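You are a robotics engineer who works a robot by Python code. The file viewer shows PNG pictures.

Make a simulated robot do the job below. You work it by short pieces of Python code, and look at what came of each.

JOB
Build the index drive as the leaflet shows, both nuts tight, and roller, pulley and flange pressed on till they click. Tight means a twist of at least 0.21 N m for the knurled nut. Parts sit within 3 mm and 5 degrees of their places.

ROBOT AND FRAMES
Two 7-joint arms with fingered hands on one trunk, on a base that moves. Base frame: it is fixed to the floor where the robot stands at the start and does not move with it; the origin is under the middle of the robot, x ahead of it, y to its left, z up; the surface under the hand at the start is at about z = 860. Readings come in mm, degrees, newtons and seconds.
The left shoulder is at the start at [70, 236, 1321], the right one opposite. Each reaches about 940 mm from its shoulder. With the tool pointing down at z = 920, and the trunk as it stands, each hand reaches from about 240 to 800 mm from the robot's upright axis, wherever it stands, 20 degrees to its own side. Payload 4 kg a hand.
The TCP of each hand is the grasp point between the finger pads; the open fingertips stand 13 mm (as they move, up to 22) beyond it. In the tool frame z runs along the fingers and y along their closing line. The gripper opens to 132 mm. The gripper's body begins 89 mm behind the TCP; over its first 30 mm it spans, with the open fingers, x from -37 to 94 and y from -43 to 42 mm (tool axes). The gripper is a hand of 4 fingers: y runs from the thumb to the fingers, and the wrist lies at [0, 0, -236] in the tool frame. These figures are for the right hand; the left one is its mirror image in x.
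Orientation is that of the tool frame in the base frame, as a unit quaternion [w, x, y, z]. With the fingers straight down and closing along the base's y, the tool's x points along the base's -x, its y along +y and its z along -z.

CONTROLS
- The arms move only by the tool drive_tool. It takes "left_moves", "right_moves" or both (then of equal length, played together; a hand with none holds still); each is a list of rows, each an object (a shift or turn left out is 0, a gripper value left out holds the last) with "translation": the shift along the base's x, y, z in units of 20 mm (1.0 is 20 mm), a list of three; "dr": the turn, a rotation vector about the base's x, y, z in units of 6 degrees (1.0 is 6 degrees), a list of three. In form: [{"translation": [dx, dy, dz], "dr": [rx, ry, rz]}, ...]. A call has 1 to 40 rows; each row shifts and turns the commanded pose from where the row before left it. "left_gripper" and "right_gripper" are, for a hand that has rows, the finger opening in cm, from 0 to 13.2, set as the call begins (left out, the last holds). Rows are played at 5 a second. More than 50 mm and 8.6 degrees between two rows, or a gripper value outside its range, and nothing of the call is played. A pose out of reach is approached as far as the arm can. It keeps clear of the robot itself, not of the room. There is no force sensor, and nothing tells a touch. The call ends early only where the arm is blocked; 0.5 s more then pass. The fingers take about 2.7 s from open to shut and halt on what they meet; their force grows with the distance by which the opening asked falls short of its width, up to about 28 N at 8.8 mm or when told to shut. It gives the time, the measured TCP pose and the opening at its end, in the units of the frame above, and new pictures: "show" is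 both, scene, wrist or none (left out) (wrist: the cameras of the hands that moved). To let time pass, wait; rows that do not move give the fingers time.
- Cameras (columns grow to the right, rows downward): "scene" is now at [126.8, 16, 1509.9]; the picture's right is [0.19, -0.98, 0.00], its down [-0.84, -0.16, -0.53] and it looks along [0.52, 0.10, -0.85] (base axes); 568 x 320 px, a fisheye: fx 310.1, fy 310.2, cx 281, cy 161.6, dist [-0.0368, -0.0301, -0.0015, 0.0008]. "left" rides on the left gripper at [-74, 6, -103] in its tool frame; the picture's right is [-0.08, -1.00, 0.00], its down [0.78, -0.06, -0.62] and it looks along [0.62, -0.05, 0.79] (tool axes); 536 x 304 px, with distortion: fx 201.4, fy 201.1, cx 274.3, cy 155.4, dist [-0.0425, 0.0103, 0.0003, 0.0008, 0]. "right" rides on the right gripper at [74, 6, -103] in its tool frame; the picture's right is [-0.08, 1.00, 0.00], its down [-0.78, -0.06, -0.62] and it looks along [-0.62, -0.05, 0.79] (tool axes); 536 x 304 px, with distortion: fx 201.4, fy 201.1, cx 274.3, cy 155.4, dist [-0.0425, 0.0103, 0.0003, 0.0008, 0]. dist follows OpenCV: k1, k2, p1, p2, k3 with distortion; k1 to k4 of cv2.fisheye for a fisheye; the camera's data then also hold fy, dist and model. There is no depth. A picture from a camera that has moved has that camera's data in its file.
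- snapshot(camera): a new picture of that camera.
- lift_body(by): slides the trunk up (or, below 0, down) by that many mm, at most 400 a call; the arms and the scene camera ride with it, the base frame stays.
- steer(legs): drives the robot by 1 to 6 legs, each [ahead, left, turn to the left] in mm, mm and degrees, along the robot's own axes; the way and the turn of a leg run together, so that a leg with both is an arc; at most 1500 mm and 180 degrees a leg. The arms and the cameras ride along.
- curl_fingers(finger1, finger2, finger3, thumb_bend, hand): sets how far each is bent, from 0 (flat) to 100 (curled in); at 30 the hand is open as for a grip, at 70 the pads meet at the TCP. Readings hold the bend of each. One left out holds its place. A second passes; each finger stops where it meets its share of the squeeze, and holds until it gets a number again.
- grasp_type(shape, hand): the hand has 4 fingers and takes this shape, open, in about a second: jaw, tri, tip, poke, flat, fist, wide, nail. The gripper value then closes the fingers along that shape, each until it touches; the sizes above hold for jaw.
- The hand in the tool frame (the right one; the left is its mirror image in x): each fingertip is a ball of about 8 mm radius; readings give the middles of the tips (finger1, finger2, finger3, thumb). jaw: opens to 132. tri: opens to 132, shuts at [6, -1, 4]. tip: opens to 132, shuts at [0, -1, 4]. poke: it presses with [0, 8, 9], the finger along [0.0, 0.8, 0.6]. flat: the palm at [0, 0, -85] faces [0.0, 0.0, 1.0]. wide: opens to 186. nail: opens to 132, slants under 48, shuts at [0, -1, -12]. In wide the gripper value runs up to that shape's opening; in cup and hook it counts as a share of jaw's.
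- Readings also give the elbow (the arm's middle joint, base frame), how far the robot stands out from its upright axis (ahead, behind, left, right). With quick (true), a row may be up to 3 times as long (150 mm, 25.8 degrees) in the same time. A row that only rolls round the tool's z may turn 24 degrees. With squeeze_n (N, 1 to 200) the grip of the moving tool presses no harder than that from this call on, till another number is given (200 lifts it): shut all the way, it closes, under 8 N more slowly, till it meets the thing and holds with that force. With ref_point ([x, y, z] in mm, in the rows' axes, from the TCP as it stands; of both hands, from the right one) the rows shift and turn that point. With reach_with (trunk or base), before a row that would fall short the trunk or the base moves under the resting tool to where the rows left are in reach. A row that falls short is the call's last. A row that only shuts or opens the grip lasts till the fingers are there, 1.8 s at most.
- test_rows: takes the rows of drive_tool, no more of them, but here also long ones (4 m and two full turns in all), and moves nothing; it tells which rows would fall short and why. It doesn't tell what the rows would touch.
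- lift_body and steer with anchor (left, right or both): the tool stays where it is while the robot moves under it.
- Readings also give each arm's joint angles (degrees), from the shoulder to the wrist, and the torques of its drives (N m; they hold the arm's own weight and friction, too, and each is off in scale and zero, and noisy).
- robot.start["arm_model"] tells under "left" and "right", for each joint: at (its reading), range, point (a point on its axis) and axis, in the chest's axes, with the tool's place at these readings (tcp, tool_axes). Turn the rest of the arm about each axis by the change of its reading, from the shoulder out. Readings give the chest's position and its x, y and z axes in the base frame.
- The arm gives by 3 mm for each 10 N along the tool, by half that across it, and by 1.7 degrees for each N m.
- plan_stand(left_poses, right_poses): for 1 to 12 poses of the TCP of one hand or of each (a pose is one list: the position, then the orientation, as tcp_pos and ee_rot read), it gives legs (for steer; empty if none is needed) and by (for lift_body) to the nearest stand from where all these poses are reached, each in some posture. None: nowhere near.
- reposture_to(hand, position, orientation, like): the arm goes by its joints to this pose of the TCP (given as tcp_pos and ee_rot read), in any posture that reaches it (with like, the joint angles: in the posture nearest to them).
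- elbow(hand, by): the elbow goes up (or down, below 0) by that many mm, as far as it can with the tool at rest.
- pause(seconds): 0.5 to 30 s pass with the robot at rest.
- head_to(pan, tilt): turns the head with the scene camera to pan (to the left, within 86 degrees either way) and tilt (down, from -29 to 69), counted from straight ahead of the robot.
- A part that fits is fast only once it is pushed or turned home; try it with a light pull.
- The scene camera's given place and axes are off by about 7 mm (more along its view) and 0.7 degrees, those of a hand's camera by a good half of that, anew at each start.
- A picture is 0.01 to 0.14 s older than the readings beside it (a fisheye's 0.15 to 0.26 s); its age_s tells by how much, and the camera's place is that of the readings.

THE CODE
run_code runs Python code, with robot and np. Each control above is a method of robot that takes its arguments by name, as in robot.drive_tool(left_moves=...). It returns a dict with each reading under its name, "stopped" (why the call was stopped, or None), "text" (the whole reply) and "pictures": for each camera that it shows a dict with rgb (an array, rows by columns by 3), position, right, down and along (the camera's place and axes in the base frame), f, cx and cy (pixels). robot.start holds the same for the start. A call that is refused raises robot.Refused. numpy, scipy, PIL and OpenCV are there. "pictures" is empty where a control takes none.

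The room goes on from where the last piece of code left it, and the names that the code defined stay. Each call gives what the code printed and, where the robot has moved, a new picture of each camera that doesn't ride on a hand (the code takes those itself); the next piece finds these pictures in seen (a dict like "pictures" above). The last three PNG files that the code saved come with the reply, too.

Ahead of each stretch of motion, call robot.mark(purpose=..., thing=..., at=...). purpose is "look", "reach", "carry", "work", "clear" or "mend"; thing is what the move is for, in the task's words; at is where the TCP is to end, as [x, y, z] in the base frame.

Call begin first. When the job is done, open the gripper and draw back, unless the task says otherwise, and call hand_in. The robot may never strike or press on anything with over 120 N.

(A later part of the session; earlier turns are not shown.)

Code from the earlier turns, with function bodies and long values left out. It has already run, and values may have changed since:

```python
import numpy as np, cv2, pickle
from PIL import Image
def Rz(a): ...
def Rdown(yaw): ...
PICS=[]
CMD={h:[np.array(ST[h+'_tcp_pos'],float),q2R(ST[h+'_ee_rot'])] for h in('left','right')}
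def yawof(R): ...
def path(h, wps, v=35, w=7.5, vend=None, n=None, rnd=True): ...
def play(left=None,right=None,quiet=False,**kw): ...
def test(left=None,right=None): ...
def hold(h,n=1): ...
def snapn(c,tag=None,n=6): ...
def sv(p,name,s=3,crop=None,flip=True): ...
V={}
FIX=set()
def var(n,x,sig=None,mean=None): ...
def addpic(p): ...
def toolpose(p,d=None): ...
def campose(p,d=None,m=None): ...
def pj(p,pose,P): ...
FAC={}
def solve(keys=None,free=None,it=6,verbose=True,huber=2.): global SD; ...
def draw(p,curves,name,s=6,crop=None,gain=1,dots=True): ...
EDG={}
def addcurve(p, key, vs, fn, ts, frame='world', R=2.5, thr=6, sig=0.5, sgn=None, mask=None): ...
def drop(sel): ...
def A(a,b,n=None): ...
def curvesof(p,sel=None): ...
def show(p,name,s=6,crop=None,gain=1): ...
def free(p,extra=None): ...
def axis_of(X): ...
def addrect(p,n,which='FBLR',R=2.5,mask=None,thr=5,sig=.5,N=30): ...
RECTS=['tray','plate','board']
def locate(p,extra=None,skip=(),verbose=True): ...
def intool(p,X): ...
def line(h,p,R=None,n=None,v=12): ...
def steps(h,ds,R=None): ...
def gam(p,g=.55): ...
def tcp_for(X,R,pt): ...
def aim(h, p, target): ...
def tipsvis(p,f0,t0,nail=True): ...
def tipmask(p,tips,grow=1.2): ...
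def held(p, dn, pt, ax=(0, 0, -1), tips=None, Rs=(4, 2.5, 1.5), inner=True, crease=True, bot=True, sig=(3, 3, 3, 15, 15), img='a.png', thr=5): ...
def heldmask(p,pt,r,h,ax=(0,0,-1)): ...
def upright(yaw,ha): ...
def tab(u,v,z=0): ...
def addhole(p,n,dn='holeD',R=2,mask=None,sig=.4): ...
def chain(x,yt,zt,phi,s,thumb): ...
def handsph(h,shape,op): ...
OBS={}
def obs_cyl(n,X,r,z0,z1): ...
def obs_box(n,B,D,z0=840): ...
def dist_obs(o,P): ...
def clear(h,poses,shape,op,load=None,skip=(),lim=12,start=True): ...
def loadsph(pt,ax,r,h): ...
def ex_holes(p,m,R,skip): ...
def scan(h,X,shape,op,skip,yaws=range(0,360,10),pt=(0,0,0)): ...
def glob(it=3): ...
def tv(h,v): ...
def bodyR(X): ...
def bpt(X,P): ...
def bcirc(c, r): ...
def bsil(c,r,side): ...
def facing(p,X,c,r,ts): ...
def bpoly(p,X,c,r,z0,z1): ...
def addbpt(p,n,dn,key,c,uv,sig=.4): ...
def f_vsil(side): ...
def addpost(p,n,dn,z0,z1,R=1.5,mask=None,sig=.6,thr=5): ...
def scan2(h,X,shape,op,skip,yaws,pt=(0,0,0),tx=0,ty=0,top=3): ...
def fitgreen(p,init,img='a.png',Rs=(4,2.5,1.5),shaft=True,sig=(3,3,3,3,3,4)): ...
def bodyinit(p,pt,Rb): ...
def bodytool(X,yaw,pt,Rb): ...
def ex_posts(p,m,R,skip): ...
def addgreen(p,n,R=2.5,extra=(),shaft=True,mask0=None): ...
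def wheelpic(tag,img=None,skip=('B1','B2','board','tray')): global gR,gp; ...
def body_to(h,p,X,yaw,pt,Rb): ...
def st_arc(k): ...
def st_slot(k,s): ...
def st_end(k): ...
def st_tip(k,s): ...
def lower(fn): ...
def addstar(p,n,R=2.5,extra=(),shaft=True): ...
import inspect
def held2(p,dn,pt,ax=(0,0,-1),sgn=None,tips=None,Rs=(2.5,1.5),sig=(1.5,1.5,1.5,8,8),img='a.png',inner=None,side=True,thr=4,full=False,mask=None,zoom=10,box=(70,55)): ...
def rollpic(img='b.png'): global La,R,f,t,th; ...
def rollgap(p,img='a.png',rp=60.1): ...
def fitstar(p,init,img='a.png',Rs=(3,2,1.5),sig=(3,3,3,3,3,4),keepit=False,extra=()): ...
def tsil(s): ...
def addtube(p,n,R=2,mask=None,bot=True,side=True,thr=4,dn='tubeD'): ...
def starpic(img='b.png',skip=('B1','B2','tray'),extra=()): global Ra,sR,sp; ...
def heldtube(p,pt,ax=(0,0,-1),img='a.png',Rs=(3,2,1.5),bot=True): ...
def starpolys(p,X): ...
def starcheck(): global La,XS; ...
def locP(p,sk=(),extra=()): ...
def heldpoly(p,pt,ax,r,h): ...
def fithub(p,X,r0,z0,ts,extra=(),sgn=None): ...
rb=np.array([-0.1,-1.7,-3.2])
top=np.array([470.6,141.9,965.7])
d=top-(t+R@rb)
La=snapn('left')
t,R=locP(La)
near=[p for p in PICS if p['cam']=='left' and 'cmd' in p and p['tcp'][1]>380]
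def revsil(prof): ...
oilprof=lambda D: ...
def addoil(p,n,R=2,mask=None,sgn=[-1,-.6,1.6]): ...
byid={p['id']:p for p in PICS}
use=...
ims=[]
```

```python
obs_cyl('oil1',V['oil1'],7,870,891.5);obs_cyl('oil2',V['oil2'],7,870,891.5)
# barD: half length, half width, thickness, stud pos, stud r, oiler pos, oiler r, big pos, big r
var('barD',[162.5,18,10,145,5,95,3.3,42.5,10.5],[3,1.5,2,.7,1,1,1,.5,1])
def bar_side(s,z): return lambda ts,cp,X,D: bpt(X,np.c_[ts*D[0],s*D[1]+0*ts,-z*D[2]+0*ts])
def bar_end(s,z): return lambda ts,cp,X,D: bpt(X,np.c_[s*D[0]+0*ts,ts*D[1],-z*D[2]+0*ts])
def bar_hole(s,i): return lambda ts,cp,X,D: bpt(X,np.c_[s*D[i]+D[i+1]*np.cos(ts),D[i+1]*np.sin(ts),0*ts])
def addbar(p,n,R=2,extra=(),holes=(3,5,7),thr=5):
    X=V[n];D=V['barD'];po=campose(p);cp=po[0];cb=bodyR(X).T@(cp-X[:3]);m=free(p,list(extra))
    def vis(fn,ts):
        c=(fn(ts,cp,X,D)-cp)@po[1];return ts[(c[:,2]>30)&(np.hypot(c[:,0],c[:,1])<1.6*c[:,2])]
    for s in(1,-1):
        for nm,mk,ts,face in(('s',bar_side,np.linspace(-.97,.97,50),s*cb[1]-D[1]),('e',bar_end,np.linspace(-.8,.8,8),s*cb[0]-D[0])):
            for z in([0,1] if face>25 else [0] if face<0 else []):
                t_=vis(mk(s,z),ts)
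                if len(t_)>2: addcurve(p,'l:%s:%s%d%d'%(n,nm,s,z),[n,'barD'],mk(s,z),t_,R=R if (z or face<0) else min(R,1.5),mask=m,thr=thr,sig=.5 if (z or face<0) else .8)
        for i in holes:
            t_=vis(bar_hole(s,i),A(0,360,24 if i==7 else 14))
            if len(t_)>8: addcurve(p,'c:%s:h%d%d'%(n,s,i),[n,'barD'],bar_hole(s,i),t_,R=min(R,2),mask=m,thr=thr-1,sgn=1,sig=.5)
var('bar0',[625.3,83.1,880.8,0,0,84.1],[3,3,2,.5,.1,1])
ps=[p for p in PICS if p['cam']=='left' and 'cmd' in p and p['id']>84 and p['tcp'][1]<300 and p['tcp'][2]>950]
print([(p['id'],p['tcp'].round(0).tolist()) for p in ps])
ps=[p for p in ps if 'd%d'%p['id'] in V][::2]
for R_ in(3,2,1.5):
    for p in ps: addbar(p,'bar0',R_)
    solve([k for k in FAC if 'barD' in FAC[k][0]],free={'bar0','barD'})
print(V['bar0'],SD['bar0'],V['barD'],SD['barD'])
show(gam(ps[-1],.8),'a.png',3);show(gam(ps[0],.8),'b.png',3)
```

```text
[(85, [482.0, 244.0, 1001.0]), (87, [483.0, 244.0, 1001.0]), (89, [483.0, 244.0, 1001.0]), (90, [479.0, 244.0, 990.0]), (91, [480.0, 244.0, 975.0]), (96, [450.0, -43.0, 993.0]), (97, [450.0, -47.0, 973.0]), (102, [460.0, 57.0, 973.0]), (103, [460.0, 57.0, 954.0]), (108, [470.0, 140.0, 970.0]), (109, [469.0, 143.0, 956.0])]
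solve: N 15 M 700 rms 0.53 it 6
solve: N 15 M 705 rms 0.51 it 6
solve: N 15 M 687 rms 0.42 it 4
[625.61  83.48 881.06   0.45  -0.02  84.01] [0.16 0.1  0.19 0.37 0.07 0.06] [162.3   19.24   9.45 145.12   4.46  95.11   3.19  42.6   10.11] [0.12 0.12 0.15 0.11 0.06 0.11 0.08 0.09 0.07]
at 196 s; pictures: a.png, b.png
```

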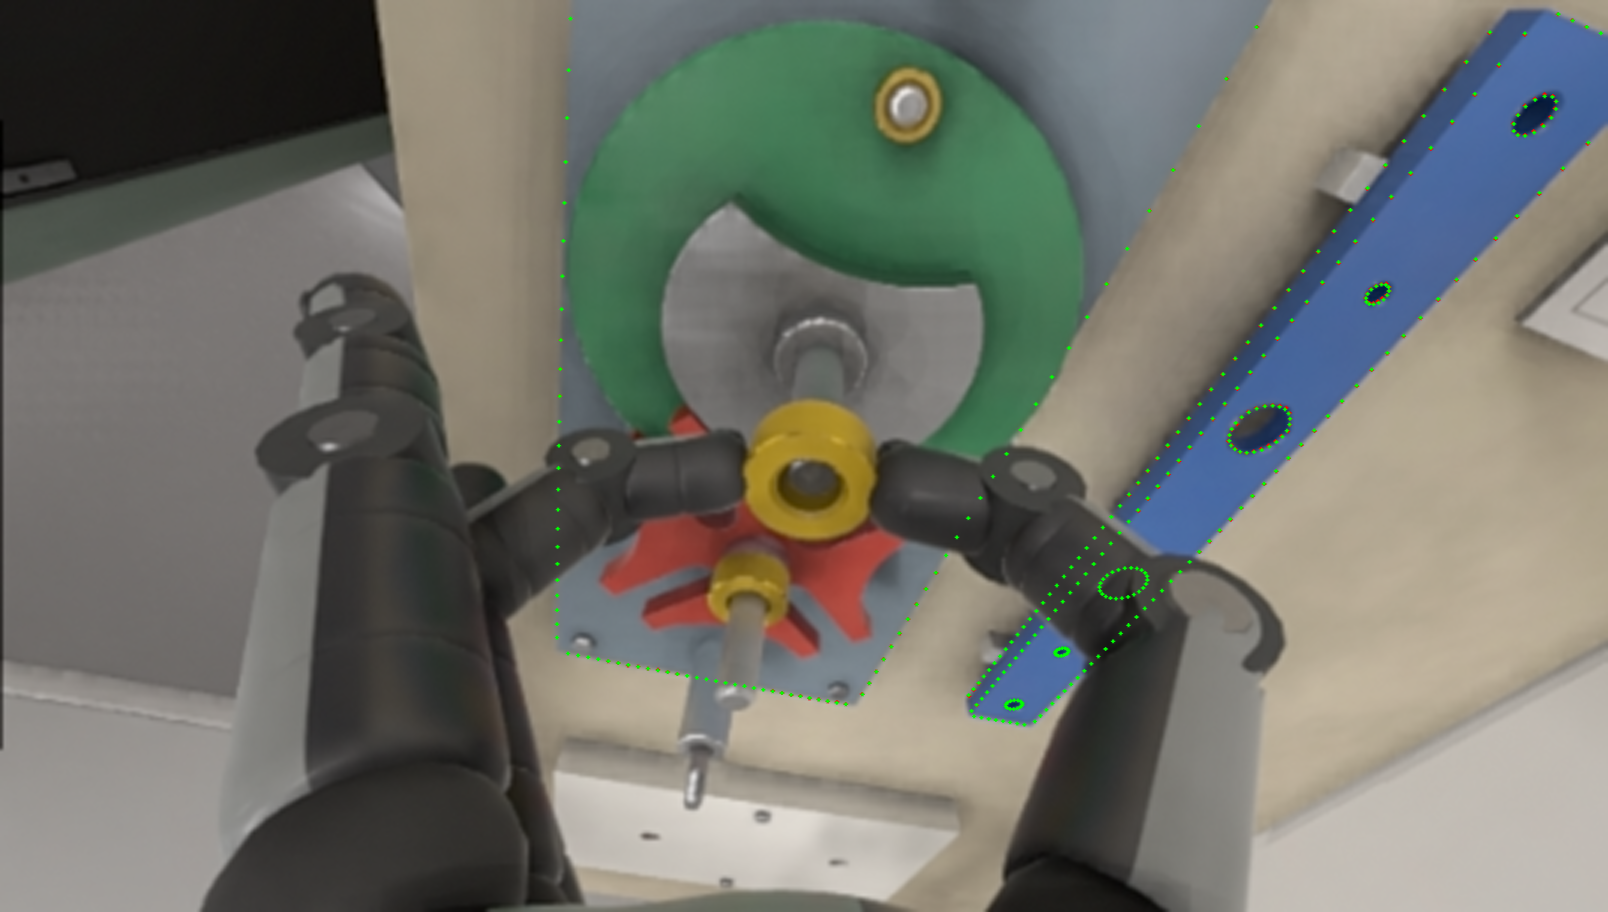

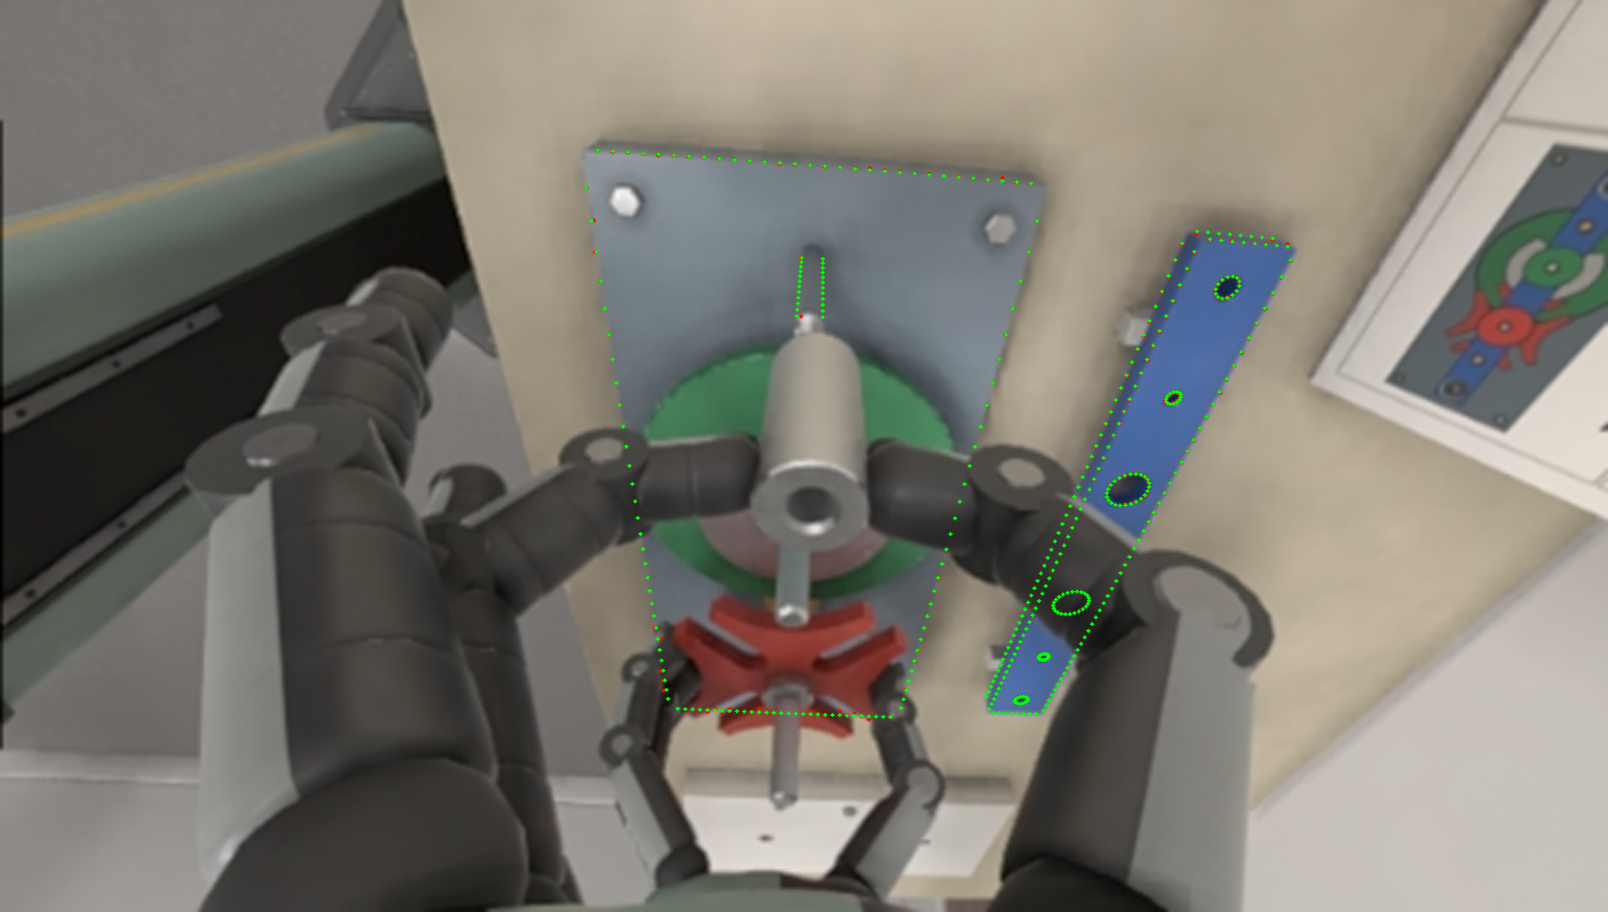

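```python
drop(lambda k:':bar0:' in k[1]);FIX.add('barD')
obs_cyl('ring1',[470.7,142.2],13,910,929.5)
for n in('oil1','oil2'):
    print(n);scan2('left',[*V[n][:2],873],'nail',24,[n,'tray','table']+(['oil1'] if n=='oil2' else []),range(36,145,9),top=3)
for n in('b2','b1'):
    print(n,V[n]);scan2('left',[*V[n][:2],873],'nail',40,[n,'tray','table','oil1','oil2']+(['b2'] if n=='b1' else []),range(36,175,9),top=3)
```

```text
oil1
36 [('5.7', 'nutB', [0.0, 41.0, -19.0]), ('17.0', 'rail1', [-23.0, 101.0, -11.0]), ('20.4', 'tb1', [23.0, 101.0, -11.0])]
45 [('-0.7', 'nutB', [0.0, 41.0, -19.0]), ('23.2', 'tb1', [-23.0, 101.0, -11.0]), ('26.0', 'rail1', [-23.0, 101.0, -11.0])]
54 [('-6.5', 'nutB', [0.0, 41.0, -19.0]), ('17.3', 'tb1', [-23.0, 101.0, -11.0]), ('35.3', 'oil2', [-23.0, 65.0, -46.0])]
63 [('-8.9', 'nutB', [0.0, 41.0, -19.0]), ('21.6', 'tb1', [-23.0, 101.0, -11.0]), ('41.3', 'oil2', [0.0, 20.0, -11.0])]
72 [('-8.9', 'nutB', [0.0, 41.0, -19.0]), ('33.3', 'tb1', [-23.0, 101.0, -11.0]), ('44.4', 'oil2', [0.0, 20.0, -11.0])]
81 [('-8.9', 'nutB', [0.0, 41.0, -19.0]), ('47.4', 'oil2', [0.0, 20.0, -11.0]), ('48.2', 'tb1', [-23.0, 101.0, -11.0])]
90 [('-6.4', 'nutB', [0.0, 41.0, -19.0]), ('45.6', 'oil2', [0.0, -22.0, -12.0]), ('63.8', 'tb1', [-23.0, 84.0, -27.0])]
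99 [('-0.6', 'nutB', [0.0, 41.0, -19.0]), ('42.2', 'oil2', [0.0, -22.0, -12.0]), ('64.1', 'tb2', [0.0, -43.0, -21.0])]
108 [('5.8', 'nutB', [0.0, 41.0, -19.0]), ('38.7', 'oil2', [0.0, -22.0, -12.0]), ('54.8', 'plate', [23.0, 101.0, -11.0])]
117 [('12.2', 'nutB', [0.0, 41.0, -19.0]), ('32.9', 'oil2', [0.0, -43.0, -21.0]), ('42.6', 'plate', [23.0, 101.0, -11.0])]
126 [('18.6', 'nutB', [0.0, 41.0, -19.0]), ('26.2', 'oil2', [0.0, -43.0, -21.0]), ('32.3', 'plate', [23.0, 101.0, -11.0])]
135 [('19.5', 'oil2', [0.0, -43.0, -21.0]), ('24.0', 'plate', [23.0, 101.0, -11.0]), ('24.2', 'nutB', [0.0, 25.0, -13.0])]
144 [('13.0', 'oil2', [0.0, -43.0, -21.0]), ('18.1', 'plate', [23.0, 101.0, -11.0]), ('27.4', 'nutB', [0.0, 20.0, -11.0])]
oil2
36 [('-4.0', 'nutA', [-23.0, 92.0, -19.0]), ('-3.6', 'rail1', [23.0, 101.0, -11.0]), ('17.2', 'rail2', [-23.0, 101.0, -11.0])]
45 [('4.7', 'tb1', [23.0, 101.0, -11.0]), ('7.2', 'rail1', [23.0, 101.0, -11.0]), ('8.6', 'nutA', [-23.0, 84.0, -27.0])]
54 [('-3.8', 'tb1', [23.0, 101.0, -11.0]), ('-0.1', 'rail1', [-23.0, 101.0, -11.0]), ('21.2', 'nutA', [-23.0, 84.0, -27.0])]
63 [('-2.5', 'rail1', [-23.0, 101.0, -11.0]), ('2.5', 'tb1', [23.0, 101.0, -11.0]), ('23.3', 'b2', [-23.0, 101.0, -11.0])]
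72 [('2.4', 'tb1', [-23.0, 101.0, -11.0]), ('8.4', 'rail1', [-23.0, 97.0, -15.0]), ('18.7', 'b2', [-23.0, 101.0, -11.0])]
81 [('-3.8', 'tb1', [-23.0, 101.0, -11.0]), ('18.4', 'nutB', [23.0, 77.0, -33.0]), ('18.4', 'tb2', [0.0, -27.0, -14.0])]
90 [('4.8', 'tb1', [-23.0, 101.0, -11.0]), ('9.8', 'nutB', [23.0, 77.0, -33.0]), ('14.4', 'tb2', [0.0, -32.0, -16.0])]
99 [('1.6', 'nutB', [23.0, 84.0, -27.0]), ('10.0', 'tb2', [0.0, -43.0, -21.0]), ('20.0', 'tb1', [-23.0, 97.0, -15.0])]
108 [('-1.2', 'nutB', [23.0, 84.0, -27.0]), ('5.9', 'tb2', [0.0, -43.0, -21.0]), ('32.2', 'pegB', [0.0, -50.0, -36.0])]
117 [('-1.1', 'nutB', [23.0, 84.0, -27.0]), ('3.7', 'tb2', [0.0, -43.0, -21.0]), ('28.6', 'pegB', [0.0, -50.0, -36.0])]
126 [('2.6', 'nutB', [23.0, 84.0, -27.0]), ('3.2', 'tb2', [0.0, -32.0, -16.0]), ('27.3', 'pegB', [0.0, -50.0, -36.0])]
135 [('-0.8', 'nutB', [-23.0, 84.0, -27.0]), ('3.6', 'tb2', [0.0, -43.0, -21.0]), ('28.4', 'pegB', [0.0, -50.0, -36.0])]
144 [('-1.4', 'nutB', [-23.0, 88.0, -23.0]), ('5.4', 'tb2', [0.0, -43.0, -21.0]), ('31.8', 'pegB', [0.0, -50.0, -36.0])]
b2 [434.82 525.35 883.96]
36 [('-0.7', 'tb1', [0.0, -35.0, -14.0]), ('17.1', 'b1', [0.0, 48.0, -21.0]), ('26.0', 'rail1', [0.0, -35.0, -14.0])]
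45 [('-0.9', 'tb1', [0.0, -35.0, -14.0]), ('20.2', 'rail1', [0.0, -40.0, -16.0]), ('24.2', 'b1', [0.0, 48.0, -21.0])]
54 [('1.0', 'tb1', [0.0, -35.0, -14.0]), ('13.4', 'rail1', [0.0, -51.0, -21.0]), ('29.3', 'b1', [0.0, 28.0, -11.0])]
63 [('4.8', 'tb1', [0.0, -35.0, -14.0]), ('6.9', 'rail1', [0.0, -51.0, -21.0]), ('33.6', 'b1', [0.0, 28.0, -11.0])]
72 [('2.0', 'rail1', [0.0, -51.0, -21.0]), ('9.5', 'tb1', [0.0, -35.0, -14.0]), ('37.8', 'b1', [0.0, 28.0, -11.0])]
81 [('0.7', 'rail1', [0.0, -51.0, -21.0]), ('14.5', 'tb1', [0.0, -30.0, -12.0]), ('37.1', 'nutA', [0.0, -53.0, -29.0])]
90 [('0.9', 'rail1', [0.0, -51.0, -21.0]), ('19.1', 'tb1', [0.0, -30.0, -12.0]), ('32.6', 'washB', [0.0, -51.0, -21.0])]
99 [('4.3', 'rail1', [0.0, -51.0, -21.0]), ('23.7', 'tb1', [0.0, -30.0, -12.0]), ('25.1', 'washB', [0.0, -51.0, -21.0])]
108 [('10.2', 'rail1', [0.0, -51.0, -21.0]), ('18.0', 'washB', [0.0, -51.0, -21.0]), ('25.8', 'rail2', [0.0, -51.0, -21.0])]
117 [('12.0', 'washB', [0.0, -51.0, -21.0]), ('17.0', 'rail1', [0.0, -51.0, -21.0]), ('20.1', 'rail2', [0.0, -51.0, -21.0])]
126 [('7.7', 'washB', [0.0, -51.0, -21.0]), ('16.6', 'rail2', [0.0, -51.0, -21.0]), ('20.8', 'b1', [0.0, -51.0, -21.0])]
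135 [('6.1', 'washB', [0.0, -51.0, -21.0]), ('13.4', 'b1', [0.0, -51.0, -21.0]), ('16.1', 'rail2', [0.0, -51.0, -21.0])]
144 [('6.3', 'b1', [0.0, -51.0, -21.0]), ('7.3', 'washB', [0.0, -51.0, -21.0]), ('19.0', 'rail2', [0.0, -51.0, -21.0])]
153 [('0.4', 'b1', [0.0, -51.0, -21.0]), ('11.1', 'washB', [0.0, -51.0, -21.0]), ('24.2', 'rail2', [0.0, -51.0, -21.0])]
162 [('-2.1', 'b1', [0.0, -51.0, -21.0]), ('16.9', 'washB', [0.0, -51.0, -21.0]), ('25.5', 'tb1', [0.0, 28.0, -11.0])]
171 [('-2.1', 'b1', [0.0, -40.0, -16.0]), ('21.3', 'tb1', [0.0, 28.0, -11.0]), ('23.9', 'washB', [0.0, -51.0, -21.0])]
b1 [441.04 585.17 883.96]
36 [('13.0', 'washB', [0.0, -30.0, -12.0]), ('17.0', 'rail1', [0.0, -51.0, -21.0]), ('26.0', 'rail2', [0.0, -35.0, -14.0])]
45 [('8.3', 'washB', [0.0, -35.0, -14.0]), ('18.6', 'rail1', [0.0, -51.0, -21.0]), ('20.3', 'rail2', [0.0, -40.0, -16.0])]
54 [('3.3', 'washB', [0.0, -35.0, -14.0]), ('13.6', 'rail2', [0.0, -51.0, -21.0]), ('23.0', 'rail1', [0.0, -51.0, -21.0])]
63 [('-0.9', 'washB', [0.0, -35.0, -14.0]), ('7.1', 'rail2', [0.0, -51.0, -21.0]), ('29.2', 'rail1', [0.0, -51.0, -21.0])]
72 [('-3.1', 'washB', [0.0, -35.0, -14.0]), ('2.2', 'rail2', [0.0, -51.0, -21.0]), ('29.7', 'nutA', [0.0, -53.0, -29.0])]
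81 [('-3.4', 'washB', [0.0, -35.0, -14.0]), ('0.7', 'rail2', [0.0, -51.0, -21.0]), ('31.6', 'nutA', [0.0, -53.0, -29.0])]
90 [('-3.0', 'washB', [0.0, -35.0, -14.0]), ('0.8', 'rail2', [0.0, -51.0, -21.0]), ('35.6', 'nutA', [0.0, -53.0, -29.0])]
99 [('-0.6', 'washB', [0.0, -35.0, -14.0]), ('4.1', 'rail2', [0.0, -51.0, -21.0]), ('38.4', 'red', [0.0, -51.0, -21.0])]
108 [('3.6', 'washB', [0.0, -35.0, -14.0]), ('9.9', 'rail2', [0.0, -51.0, -21.0]), ('31.6', 'red', [0.0, -51.0, -21.0])]
117 [('8.6', 'washB', [0.0, -35.0, -14.0]), ('16.6', 'rail2', [0.0, -51.0, -21.0]), ('25.6', 'red', [0.0, -51.0, -21.0])]
126 [('13.3', 'washB', [0.0, -30.0, -12.0]), ('21.1', 'red', [0.0, -51.0, -21.0]), ('22.9', 'rail2', [0.0, -35.0, -14.0])]
135 [('18.0', 'washB', [0.0, -30.0, -12.0]), ('18.2', 'red', [0.0, -51.0, -21.0]), ('28.3', 'rail2', [0.0, -35.0, -14.0])]
144 [('17.4', 'red', [0.0, -51.0, -21.0]), ('22.6', 'washB', [0.0, -30.0, -12.0]), ('33.1', 'rail2', [0.0, -30.0, -12.0])]
153 [('18.5', 'red', [0.0, -51.0, -21.0]), ('27.1', 'washB', [0.0, -30.0, -12.0]), ('31.0', 'tb1', [23.0, 84.0, -27.0])]
162 [('19.4', 'tb1', [23.0, 92.0, -19.0]), ('21.6', 'red', [0.0, -51.0, -21.0]), ('31.3', 'washB', [0.0, -30.0, -12.0])]
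171 [('5.9', 'tb1', [23.0, 97.0, -15.0]), ('26.4', 'red', [0.0, -51.0, -21.0]), ('32.1', 'rail1', [23.0, 84.0, -27.0])]
at 196 s; pictures: none, as the robot has not moved
```

```python
XO=V['oil1'];Ro=Rdown(122);Bar=V['bar0'];Rbr=Rdown(84.0)
robot.mark(purpose='clear',thing='second yellow collar',at=[468.5,142,985])
cl=CMD['left'][0]
W=hold('left',3)+path('left',[(cl+[0,0,58],None)],v=25)
play(left=W,left_gripper=3.4,squeeze_n=7)
robot.mark(purpose='reach',thing='bridge bar (right hand), oiler (left hand)',at=[Bar[0],Bar[1],881])
cl=CMD['left'][0]
WL=path('left',[(cl+[15,35,12],Rdown(100)),([540,350,965],Rdown(120)),([XO[0]-1.7,XO[1]+.5,925],Ro),([XO[0]-1.7,XO[1]+.5,897],None)],v=32)
WR=path('right',[([615,20,975],Rbr),([Bar[0],Bar[1],935],None),([Bar[0],Bar[1],908],None)],n=len(WL)+1)
clear('left',WL,'nail',30);clear('right',WR,'jaw',70)
if test(WL,WR):
    play(left=WL,right=WR,left_gripper=2.4,right_gripper=6.0)
    La=snapn('left');Ra=snapn('right');sv(gam(La,.7),'a.png',3);sv(gam(Ra,.7),'b.png',3)
```

```text
left t 198.9 meas [468.8 141.1 972.3] d [ 2.13 -1.6  -0.15] dR [-0.16  0.05 -0.16] yaw 95.8 grip 34.9 q [ 114.   25. -112.  125.  -68.   13.   20.] tq [14.88, -0.76, 10.38, -2.41, -0.16, 0.11, 0.11]
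clearance all > 12
clearance all > 12
every row is in reach
left t 202.7 meas [552.8 390.5 897.5] d [ 0.49 -2.1   0.5 ] dR [ 0.21  0.14 -0.15] yaw 121.8 grip 24.4 q [ 113.   58. -130.  114.  -67.    3.   -0.] tq [13.45, -6.44, 10.58, -1.63, -0.14, 0.03, 0.12]
right t 202.7 meas [626.   81.6 907.5] d [ 0.39 -1.88 -0.5 ] dR [-0.24  0.09 -0.16] yaw 83.8 grip 60.1 q [ 104.   -4. -120.   73.  -63.   22.  -11.] tq [19.94, 2.1, 6.17, -4.29, 0.23, -0.28, 0.07]
at 203 s; pictures: scene, a.png, b.png
```

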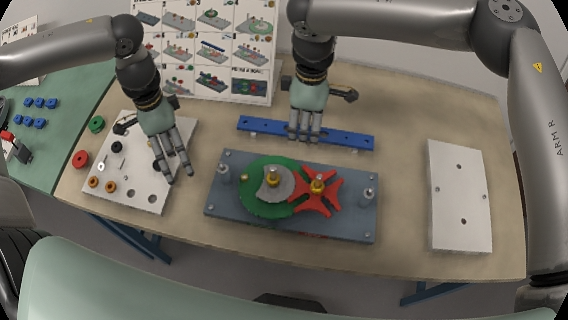

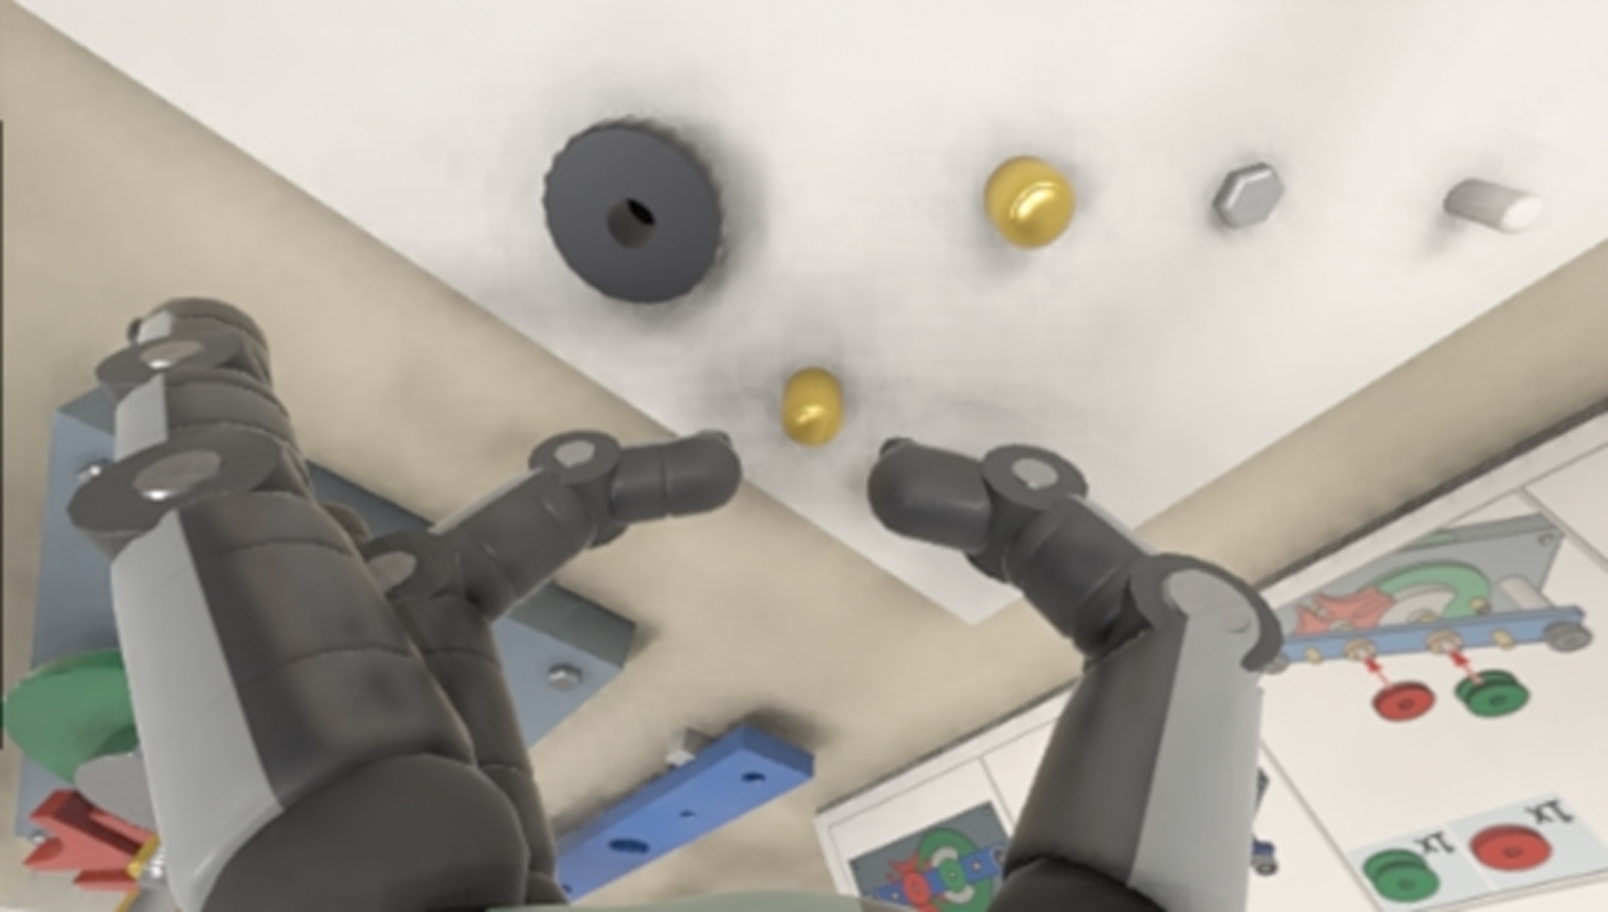

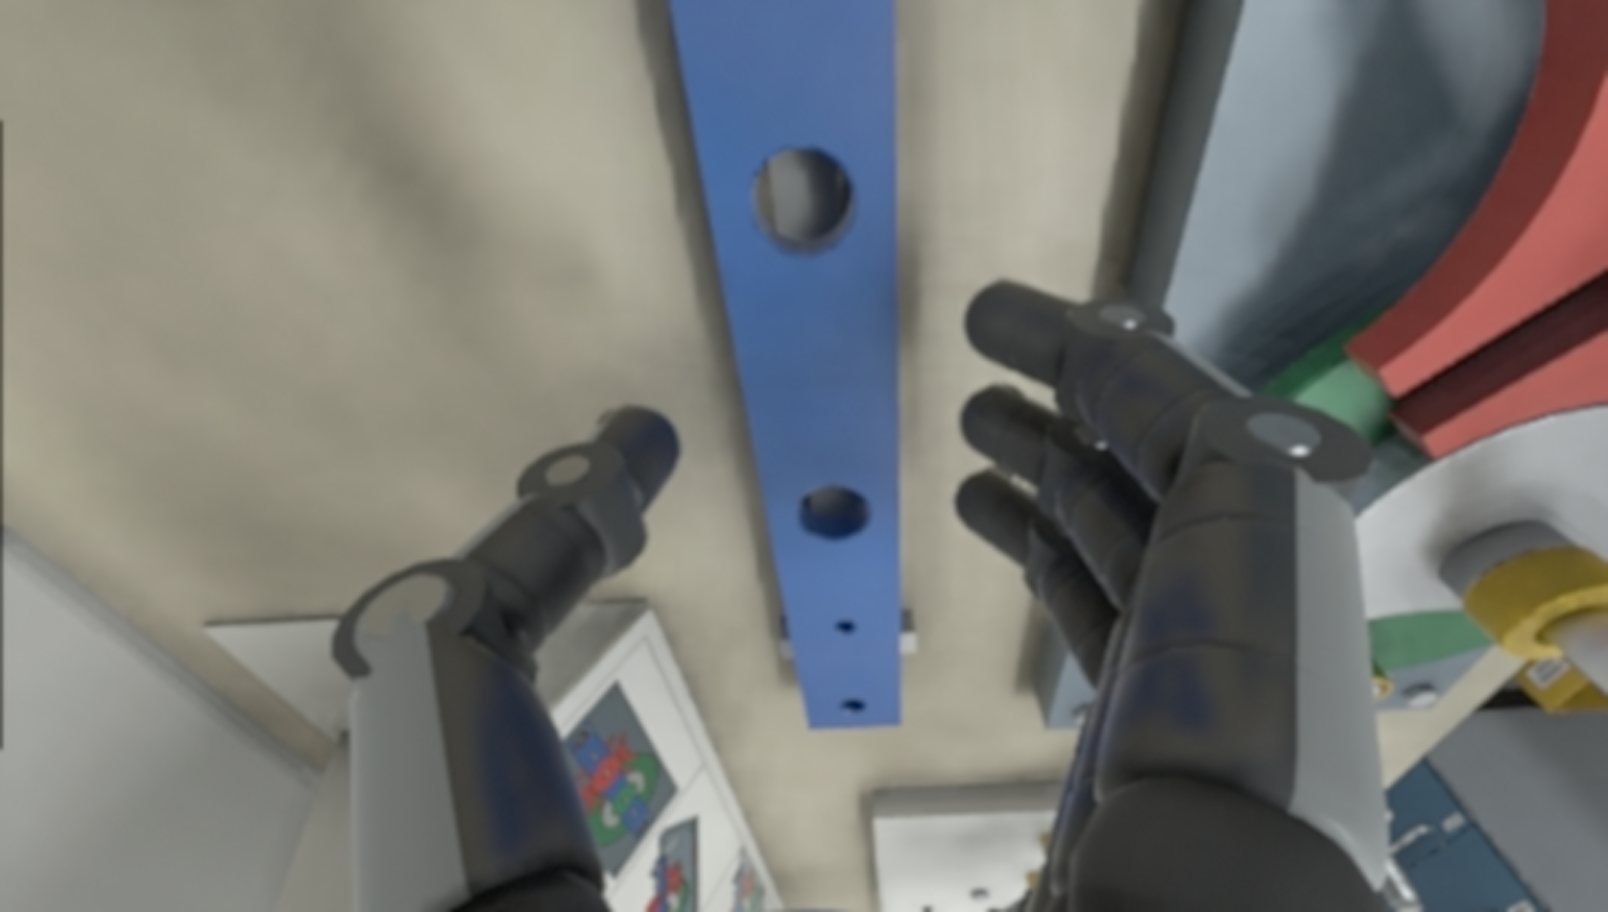

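```python
def fitbar(p,init,img='b.png',Rs=(3,2,1.5),sig=(3,3,3,2,2,2),extra=(),holes=(3,5,7)):
    n='Br%d'%p['id'];var(n,init,sig)
    for R in Rs:
        addbar(p,n,R,extra=extra,holes=holes);solve([k for k in FAC if n in FAC[k][0]],free={n},verbose=R==Rs[-1])
    X=V[n].copy();t,Rt=toolpose(p);Rb=Rt.T@bodyR(X)
    print('bar world',X,'sd',SD[n],'| in tool',Rt.T@(X[:3]-t),'axis',np.degrees(Rb[:2,2]),'dir',np.degrees(np.arctan2(Rb[1,0],Rb[0,0])).round(2))
    if img: show(gam(p,.8),img,3)
    drop(lambda k:k[0]==p['id'] and ':'+n+':' in k[1]);return Rt.T@(X[:3]-t),Rb
def fitoil(p,init,sig=(2,2,.1),mask=None,img=None):
    n='oil_%d'%p['id'];var(n,init,sig)
    for R_ in(3,1.5): addoil(p,n,R_,mask=mask);solve([k for k in FAC if n in FAC[k][0]],free={n},verbose=False)
    t,R=toolpose(p);X=V[n];print('oiler',X,SD[n],'base in tool',intool(p,X),'axis',np.degrees((R.T@axis_of(X))[:2]))
    c=pj(p,campose(p),X[:3]+[0,0,7])[0]
    if img: draw(gam(p,.7),[EDG[('cv',p['id'],'c:'+n+':sil')],np.vstack(curvesof(p,lambda k:n in k))],img,12,(c[0]-55,c[1]-45,c[0]+55,c[1]+35))
    drop(lambda k:n in k[1]);return X.copy()
addpic(Ra);locP(Ra);bp,bR=fitbar(Ra,Bar,sig=(2,2,2,.3,.2,.5))
addpic(La);locate(La);XO=fitoil(La,V['oil1'])
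PB,RB_=body_to('right',Ra,V['Br%d'%Ra['id']][:3],V['Br%d'%Ra['id']][5],np.array([0,-1.0,0.3]),Rdown(84).T@Rz(84))
tL=aim('left',La,tcp_for([XO[0],XO[1],873.6],Ro,[0,-0.3,0]))
print(PB,yawof(RB_),tL)
play(left=line('left',tL,n=5),right=line('right',PB,RB_,n=5))
La=snapn('left');Ra=snapn('right');addpic(La);locate(La);XO=fitoil(La,XO,img='a.png');f,th=tipsvis(La,La['tips'][1],La['tips'][3])
locP(Ra);bp,bR=fitbar(Ra,Bar,sig=(2,2,2,.3,.2,.5));print(Ra['tips'])
```

```text
solve: N 6 M 5 rms 0.23 it 2
tool [626.24  82.29 907.94] fit-cmd [ 0.63 -1.19 -0.06] [-0.21  0.05 -0.19] sd [0.38 0.7  0.62 0.09 0.09 0.09] d [ 0.73 -0.08 -0.41  0.01 -0.02  0.01]
solve: N 6 M 150 rms 0.62 it 6
bar world [626.05  83.42 880.95   0.33  -0.09  84.03] sd [0.05 0.15 0.24 0.28 0.09 0.04] | in tool [-1.2   0.3  26.99] axis [ 0.27 -0.31] dir 179.78
solve: N 6 M 84 rms 0.58 it 4
tool [553.4  391.05 896.68] fit-cmd [ 1.09 -1.54 -0.32] [ 0.13  0.19 -0.27] sd [0.06 0.11 0.11 0.06 0.05 0.04] d [ 0.7   0.33 -0.95 -0.08  0.03 -0.06]
oiler [554.17 392.14 876.14] [0.1  0.12 0.1 ] base in tool [-0.45 -1.26 20.54] axis [-0.21  0.09]
[624.42  84.71 881.31] 84.21804155607792 [552.83 393.53 873.92]
left t 204.1 meas [553.7 392.2 874.3] d [ 0.87 -1.33  0.38] dR [ 0.21  0.14 -0.15] yaw 121.8 grip 24.4 q [ 108.   58. -126.  112.  -67.    1.   -2.] tq [13.17, -5.4, 10.46, -0.84, -0.1, -0.05, 0.13]
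right t 204.1 meas [625.1  85.5 881.6] d [0.68 0.79 0.29] dR [ 0.04  0.12 -0.38] yaw 83.8 grip 60.1 q [ 101.   -4. -122.   72.  -62.   20.  -11.] tq [20.12, 2.0, 6.37, -4.07, 0.32, -0.4, 0.09]
solve: N 6 M 71 rms 0.58 it 4
tool [554.09 392.25 873.6 ] fit-cmd [ 1.27 -1.28 -0.32] [ 0.12  0.16 -0.2 ] sd [0.05 0.1  0.1  0.06 0.06 0.07] d [ 0.35 -0.01 -0.63 -0.07 -0.01 -0.  ]
oiler [554.11 392.04 876.13] [0.09 0.11 0.1 ] base in tool [ 0.17  0.1  -2.53] axis [-0.19  0.07]
tips [ 0.58 20.19 -9.83] [ -0.6  -21.53 -12.85] z 883.46 886.43 gap 24.72 mid 0.07
solve: N 6 M 5 rms 0.08 it 2
tool [625.67  84.61 880.49] fit-cmd [ 1.25 -0.1  -0.82] [ 0.02  0.13 -0.42] sd [0.42 0.7  0.58 0.09 0.09 0.09] d [ 0.56 -0.06 -0.4   0.   -0.01  0.01]
solve: N 6 M 144 rms 0.57 it 6
bar world [625.89  83.96 880.9    0.4   -0.16  84.02] sd [0.04 0.14 0.17 0.28 0.07 0.03] | in tool [ 0.62 -0.29 -0.42] axis [-0.11 -0.32] dir 179.78
[[ 22.4  37.4   4.9]
 [ -0.5  37.9   5.2]
 [-22.7  38.    5.7]
 [ -0.2 -39.9   4.3]]
at 204 s; pictures: scene, a.png, b.png
```

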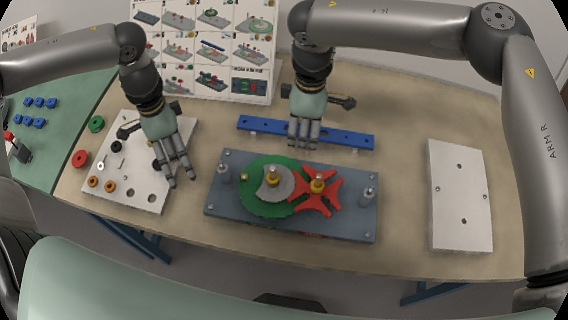

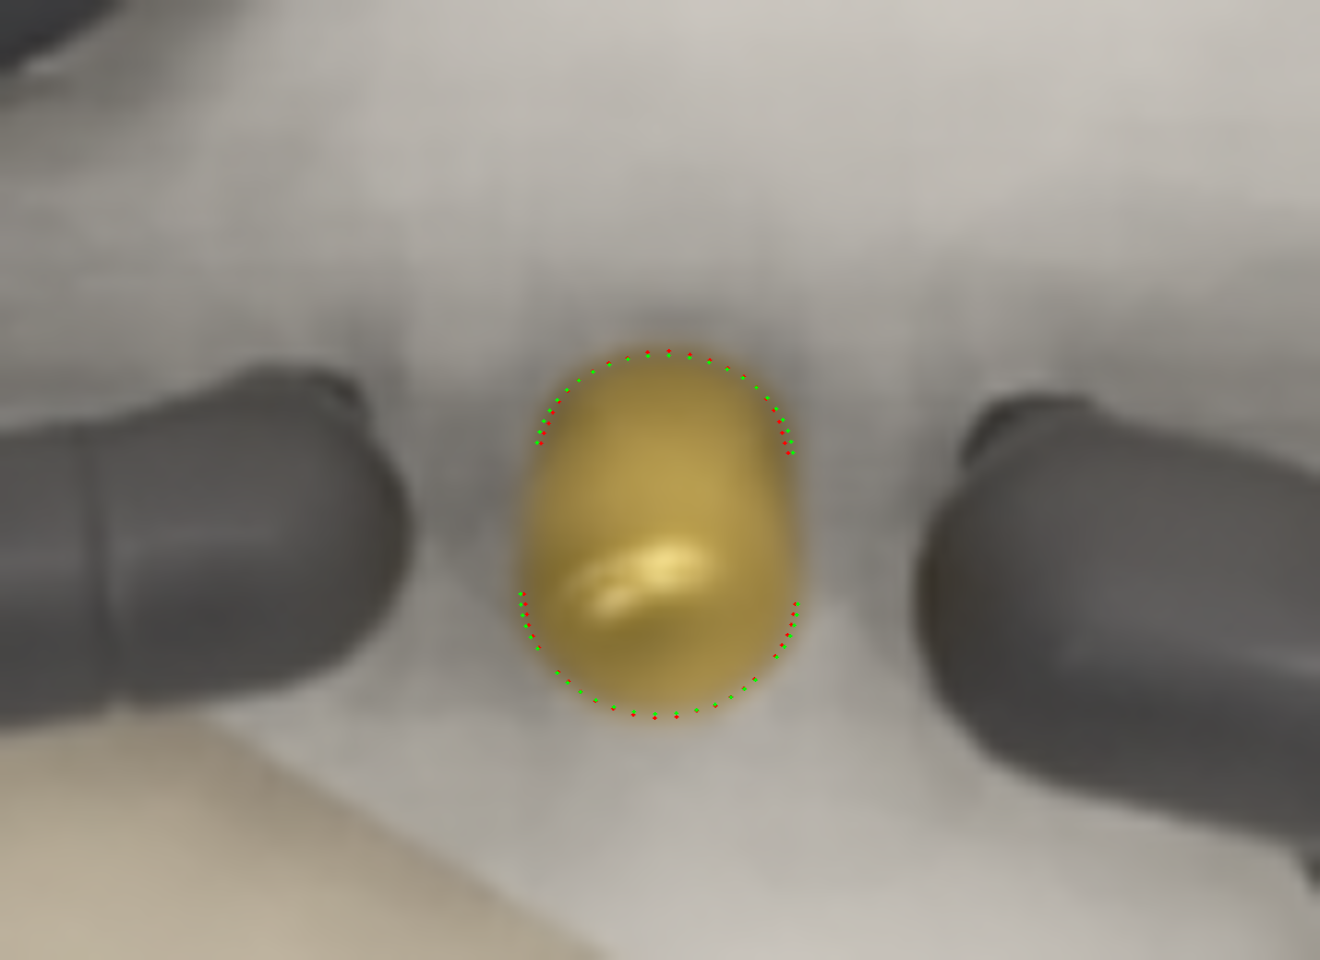

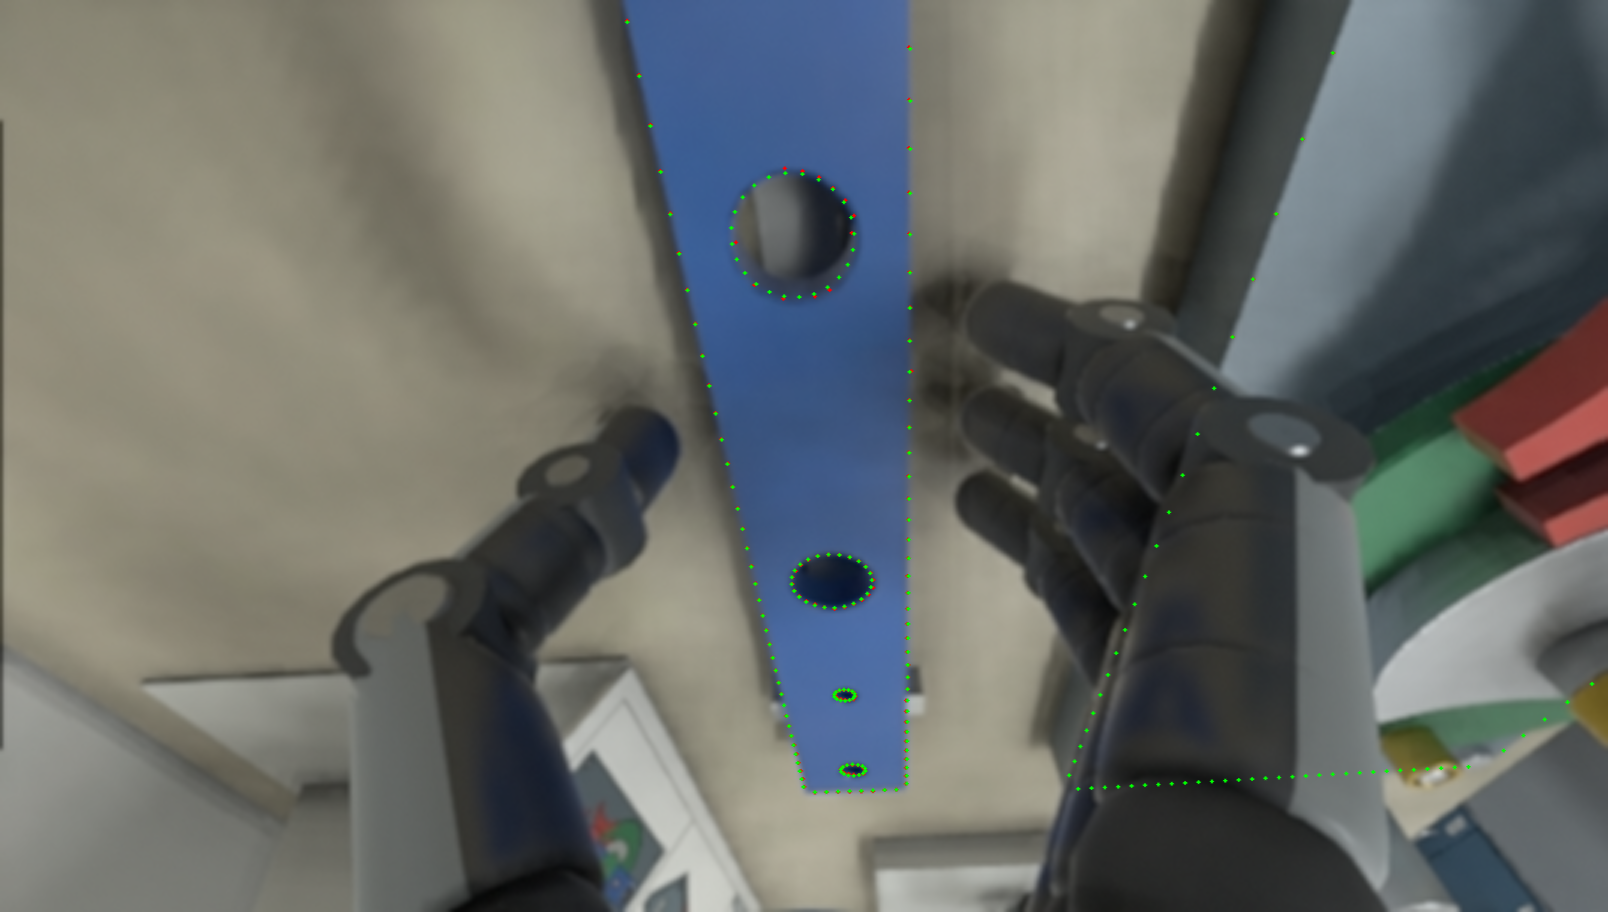

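```python
robot.mark(purpose='carry',thing='bridge bar (right hand), oiler (left hand)',at=[466.4,99.7,941])
pre=La
play(left=steps('left',[-.3,0,0,0,0,0,0,0,1,2,4,6,7,6,3]),right=steps('right',[tv('right',[0.5,0.5,-.2])]+[0]*7+[1,2,4,6,7,6,3]),left_gripper=0,right_gripper=0)
La=snapn('left');Ra=snapn('right');addpic(La);locate(La);f,th=tipsvis(La,La['tips'][1],La['tips'][3])
sv(gam(La,.7),'a.png',10,(200,100,340,200))
locP(Ra);bp,bR=fitbar(Ra,bodyinit(Ra,bp,bR),sig=(2,2,2,2,2,1));print(Ra['tips'])
```

```text
left t 208.6 meas [554.2 392.1 903.2] d [ 1.37 -1.43  0.58] dR [ 0.21  0.14 -0.15] yaw 121.8 grip 10.0 q [ 111.   59. -125.  114.  -71.    3.   -1.] tq [13.23, -5.76, 10.67, -1.47, -0.14, 0.01, 0.13]
right t 208.6 meas [624.6  84.4 910.7] d [0.72 0.14 0.2 ] dR [ 0.12  0.2  -0.38] yaw 83.8 grip 34.4 q [ 104.   -4. -120.   74.  -64.   21.  -11.] tq [21.72, 2.76, 7.4, -4.53, 0.2, -0.45, 0.15]
solve: N 6 M 82 rms 0.53 it 4
tool [554.47 391.76 902.67] fit-cmd [ 1.64 -1.77  0.05] [ 0.1   0.2  -0.27] sd [0.07 0.11 0.11 0.06 0.06 0.04] d [ 0.08 -0.12  0.32 -0.09  0.06 -0.02]
tips [ -0.49  12.12 -11.58] [  0.4  -16.07 -12.55] z 914.28 915.19 gap 11.19 mid -1.23
solve: N 6 M 5 rms 0.12 it 1
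tool [624.64  84.78 910.19] fit-cmd [ 0.76  0.52 -0.32] [ 0.04  0.19 -0.44] sd [0.37 0.7  0.62 0.09 0.09 0.09] d [ 0.01 -0.   -0.01  0.   -0.    0.  ]
solve: N 6 M 123 rms 0.53 it 5
bar world [625.17  86.08 909.87  -0.02  -0.3   83.97] sd [0.07 0.18 0.23 0.77 0.1  0.04] | in tool [-1.35 -0.39  0.32] axis [0.07 0.15] dir 179.81
[[ 23.   24.3   5.8]
 [  0.3  24.6   4.9]
 [-24.3  24.3   5.2]
 [  0.5 -26.    2.2]]
at 209 s; pictures: scene, a.png, b.png
```

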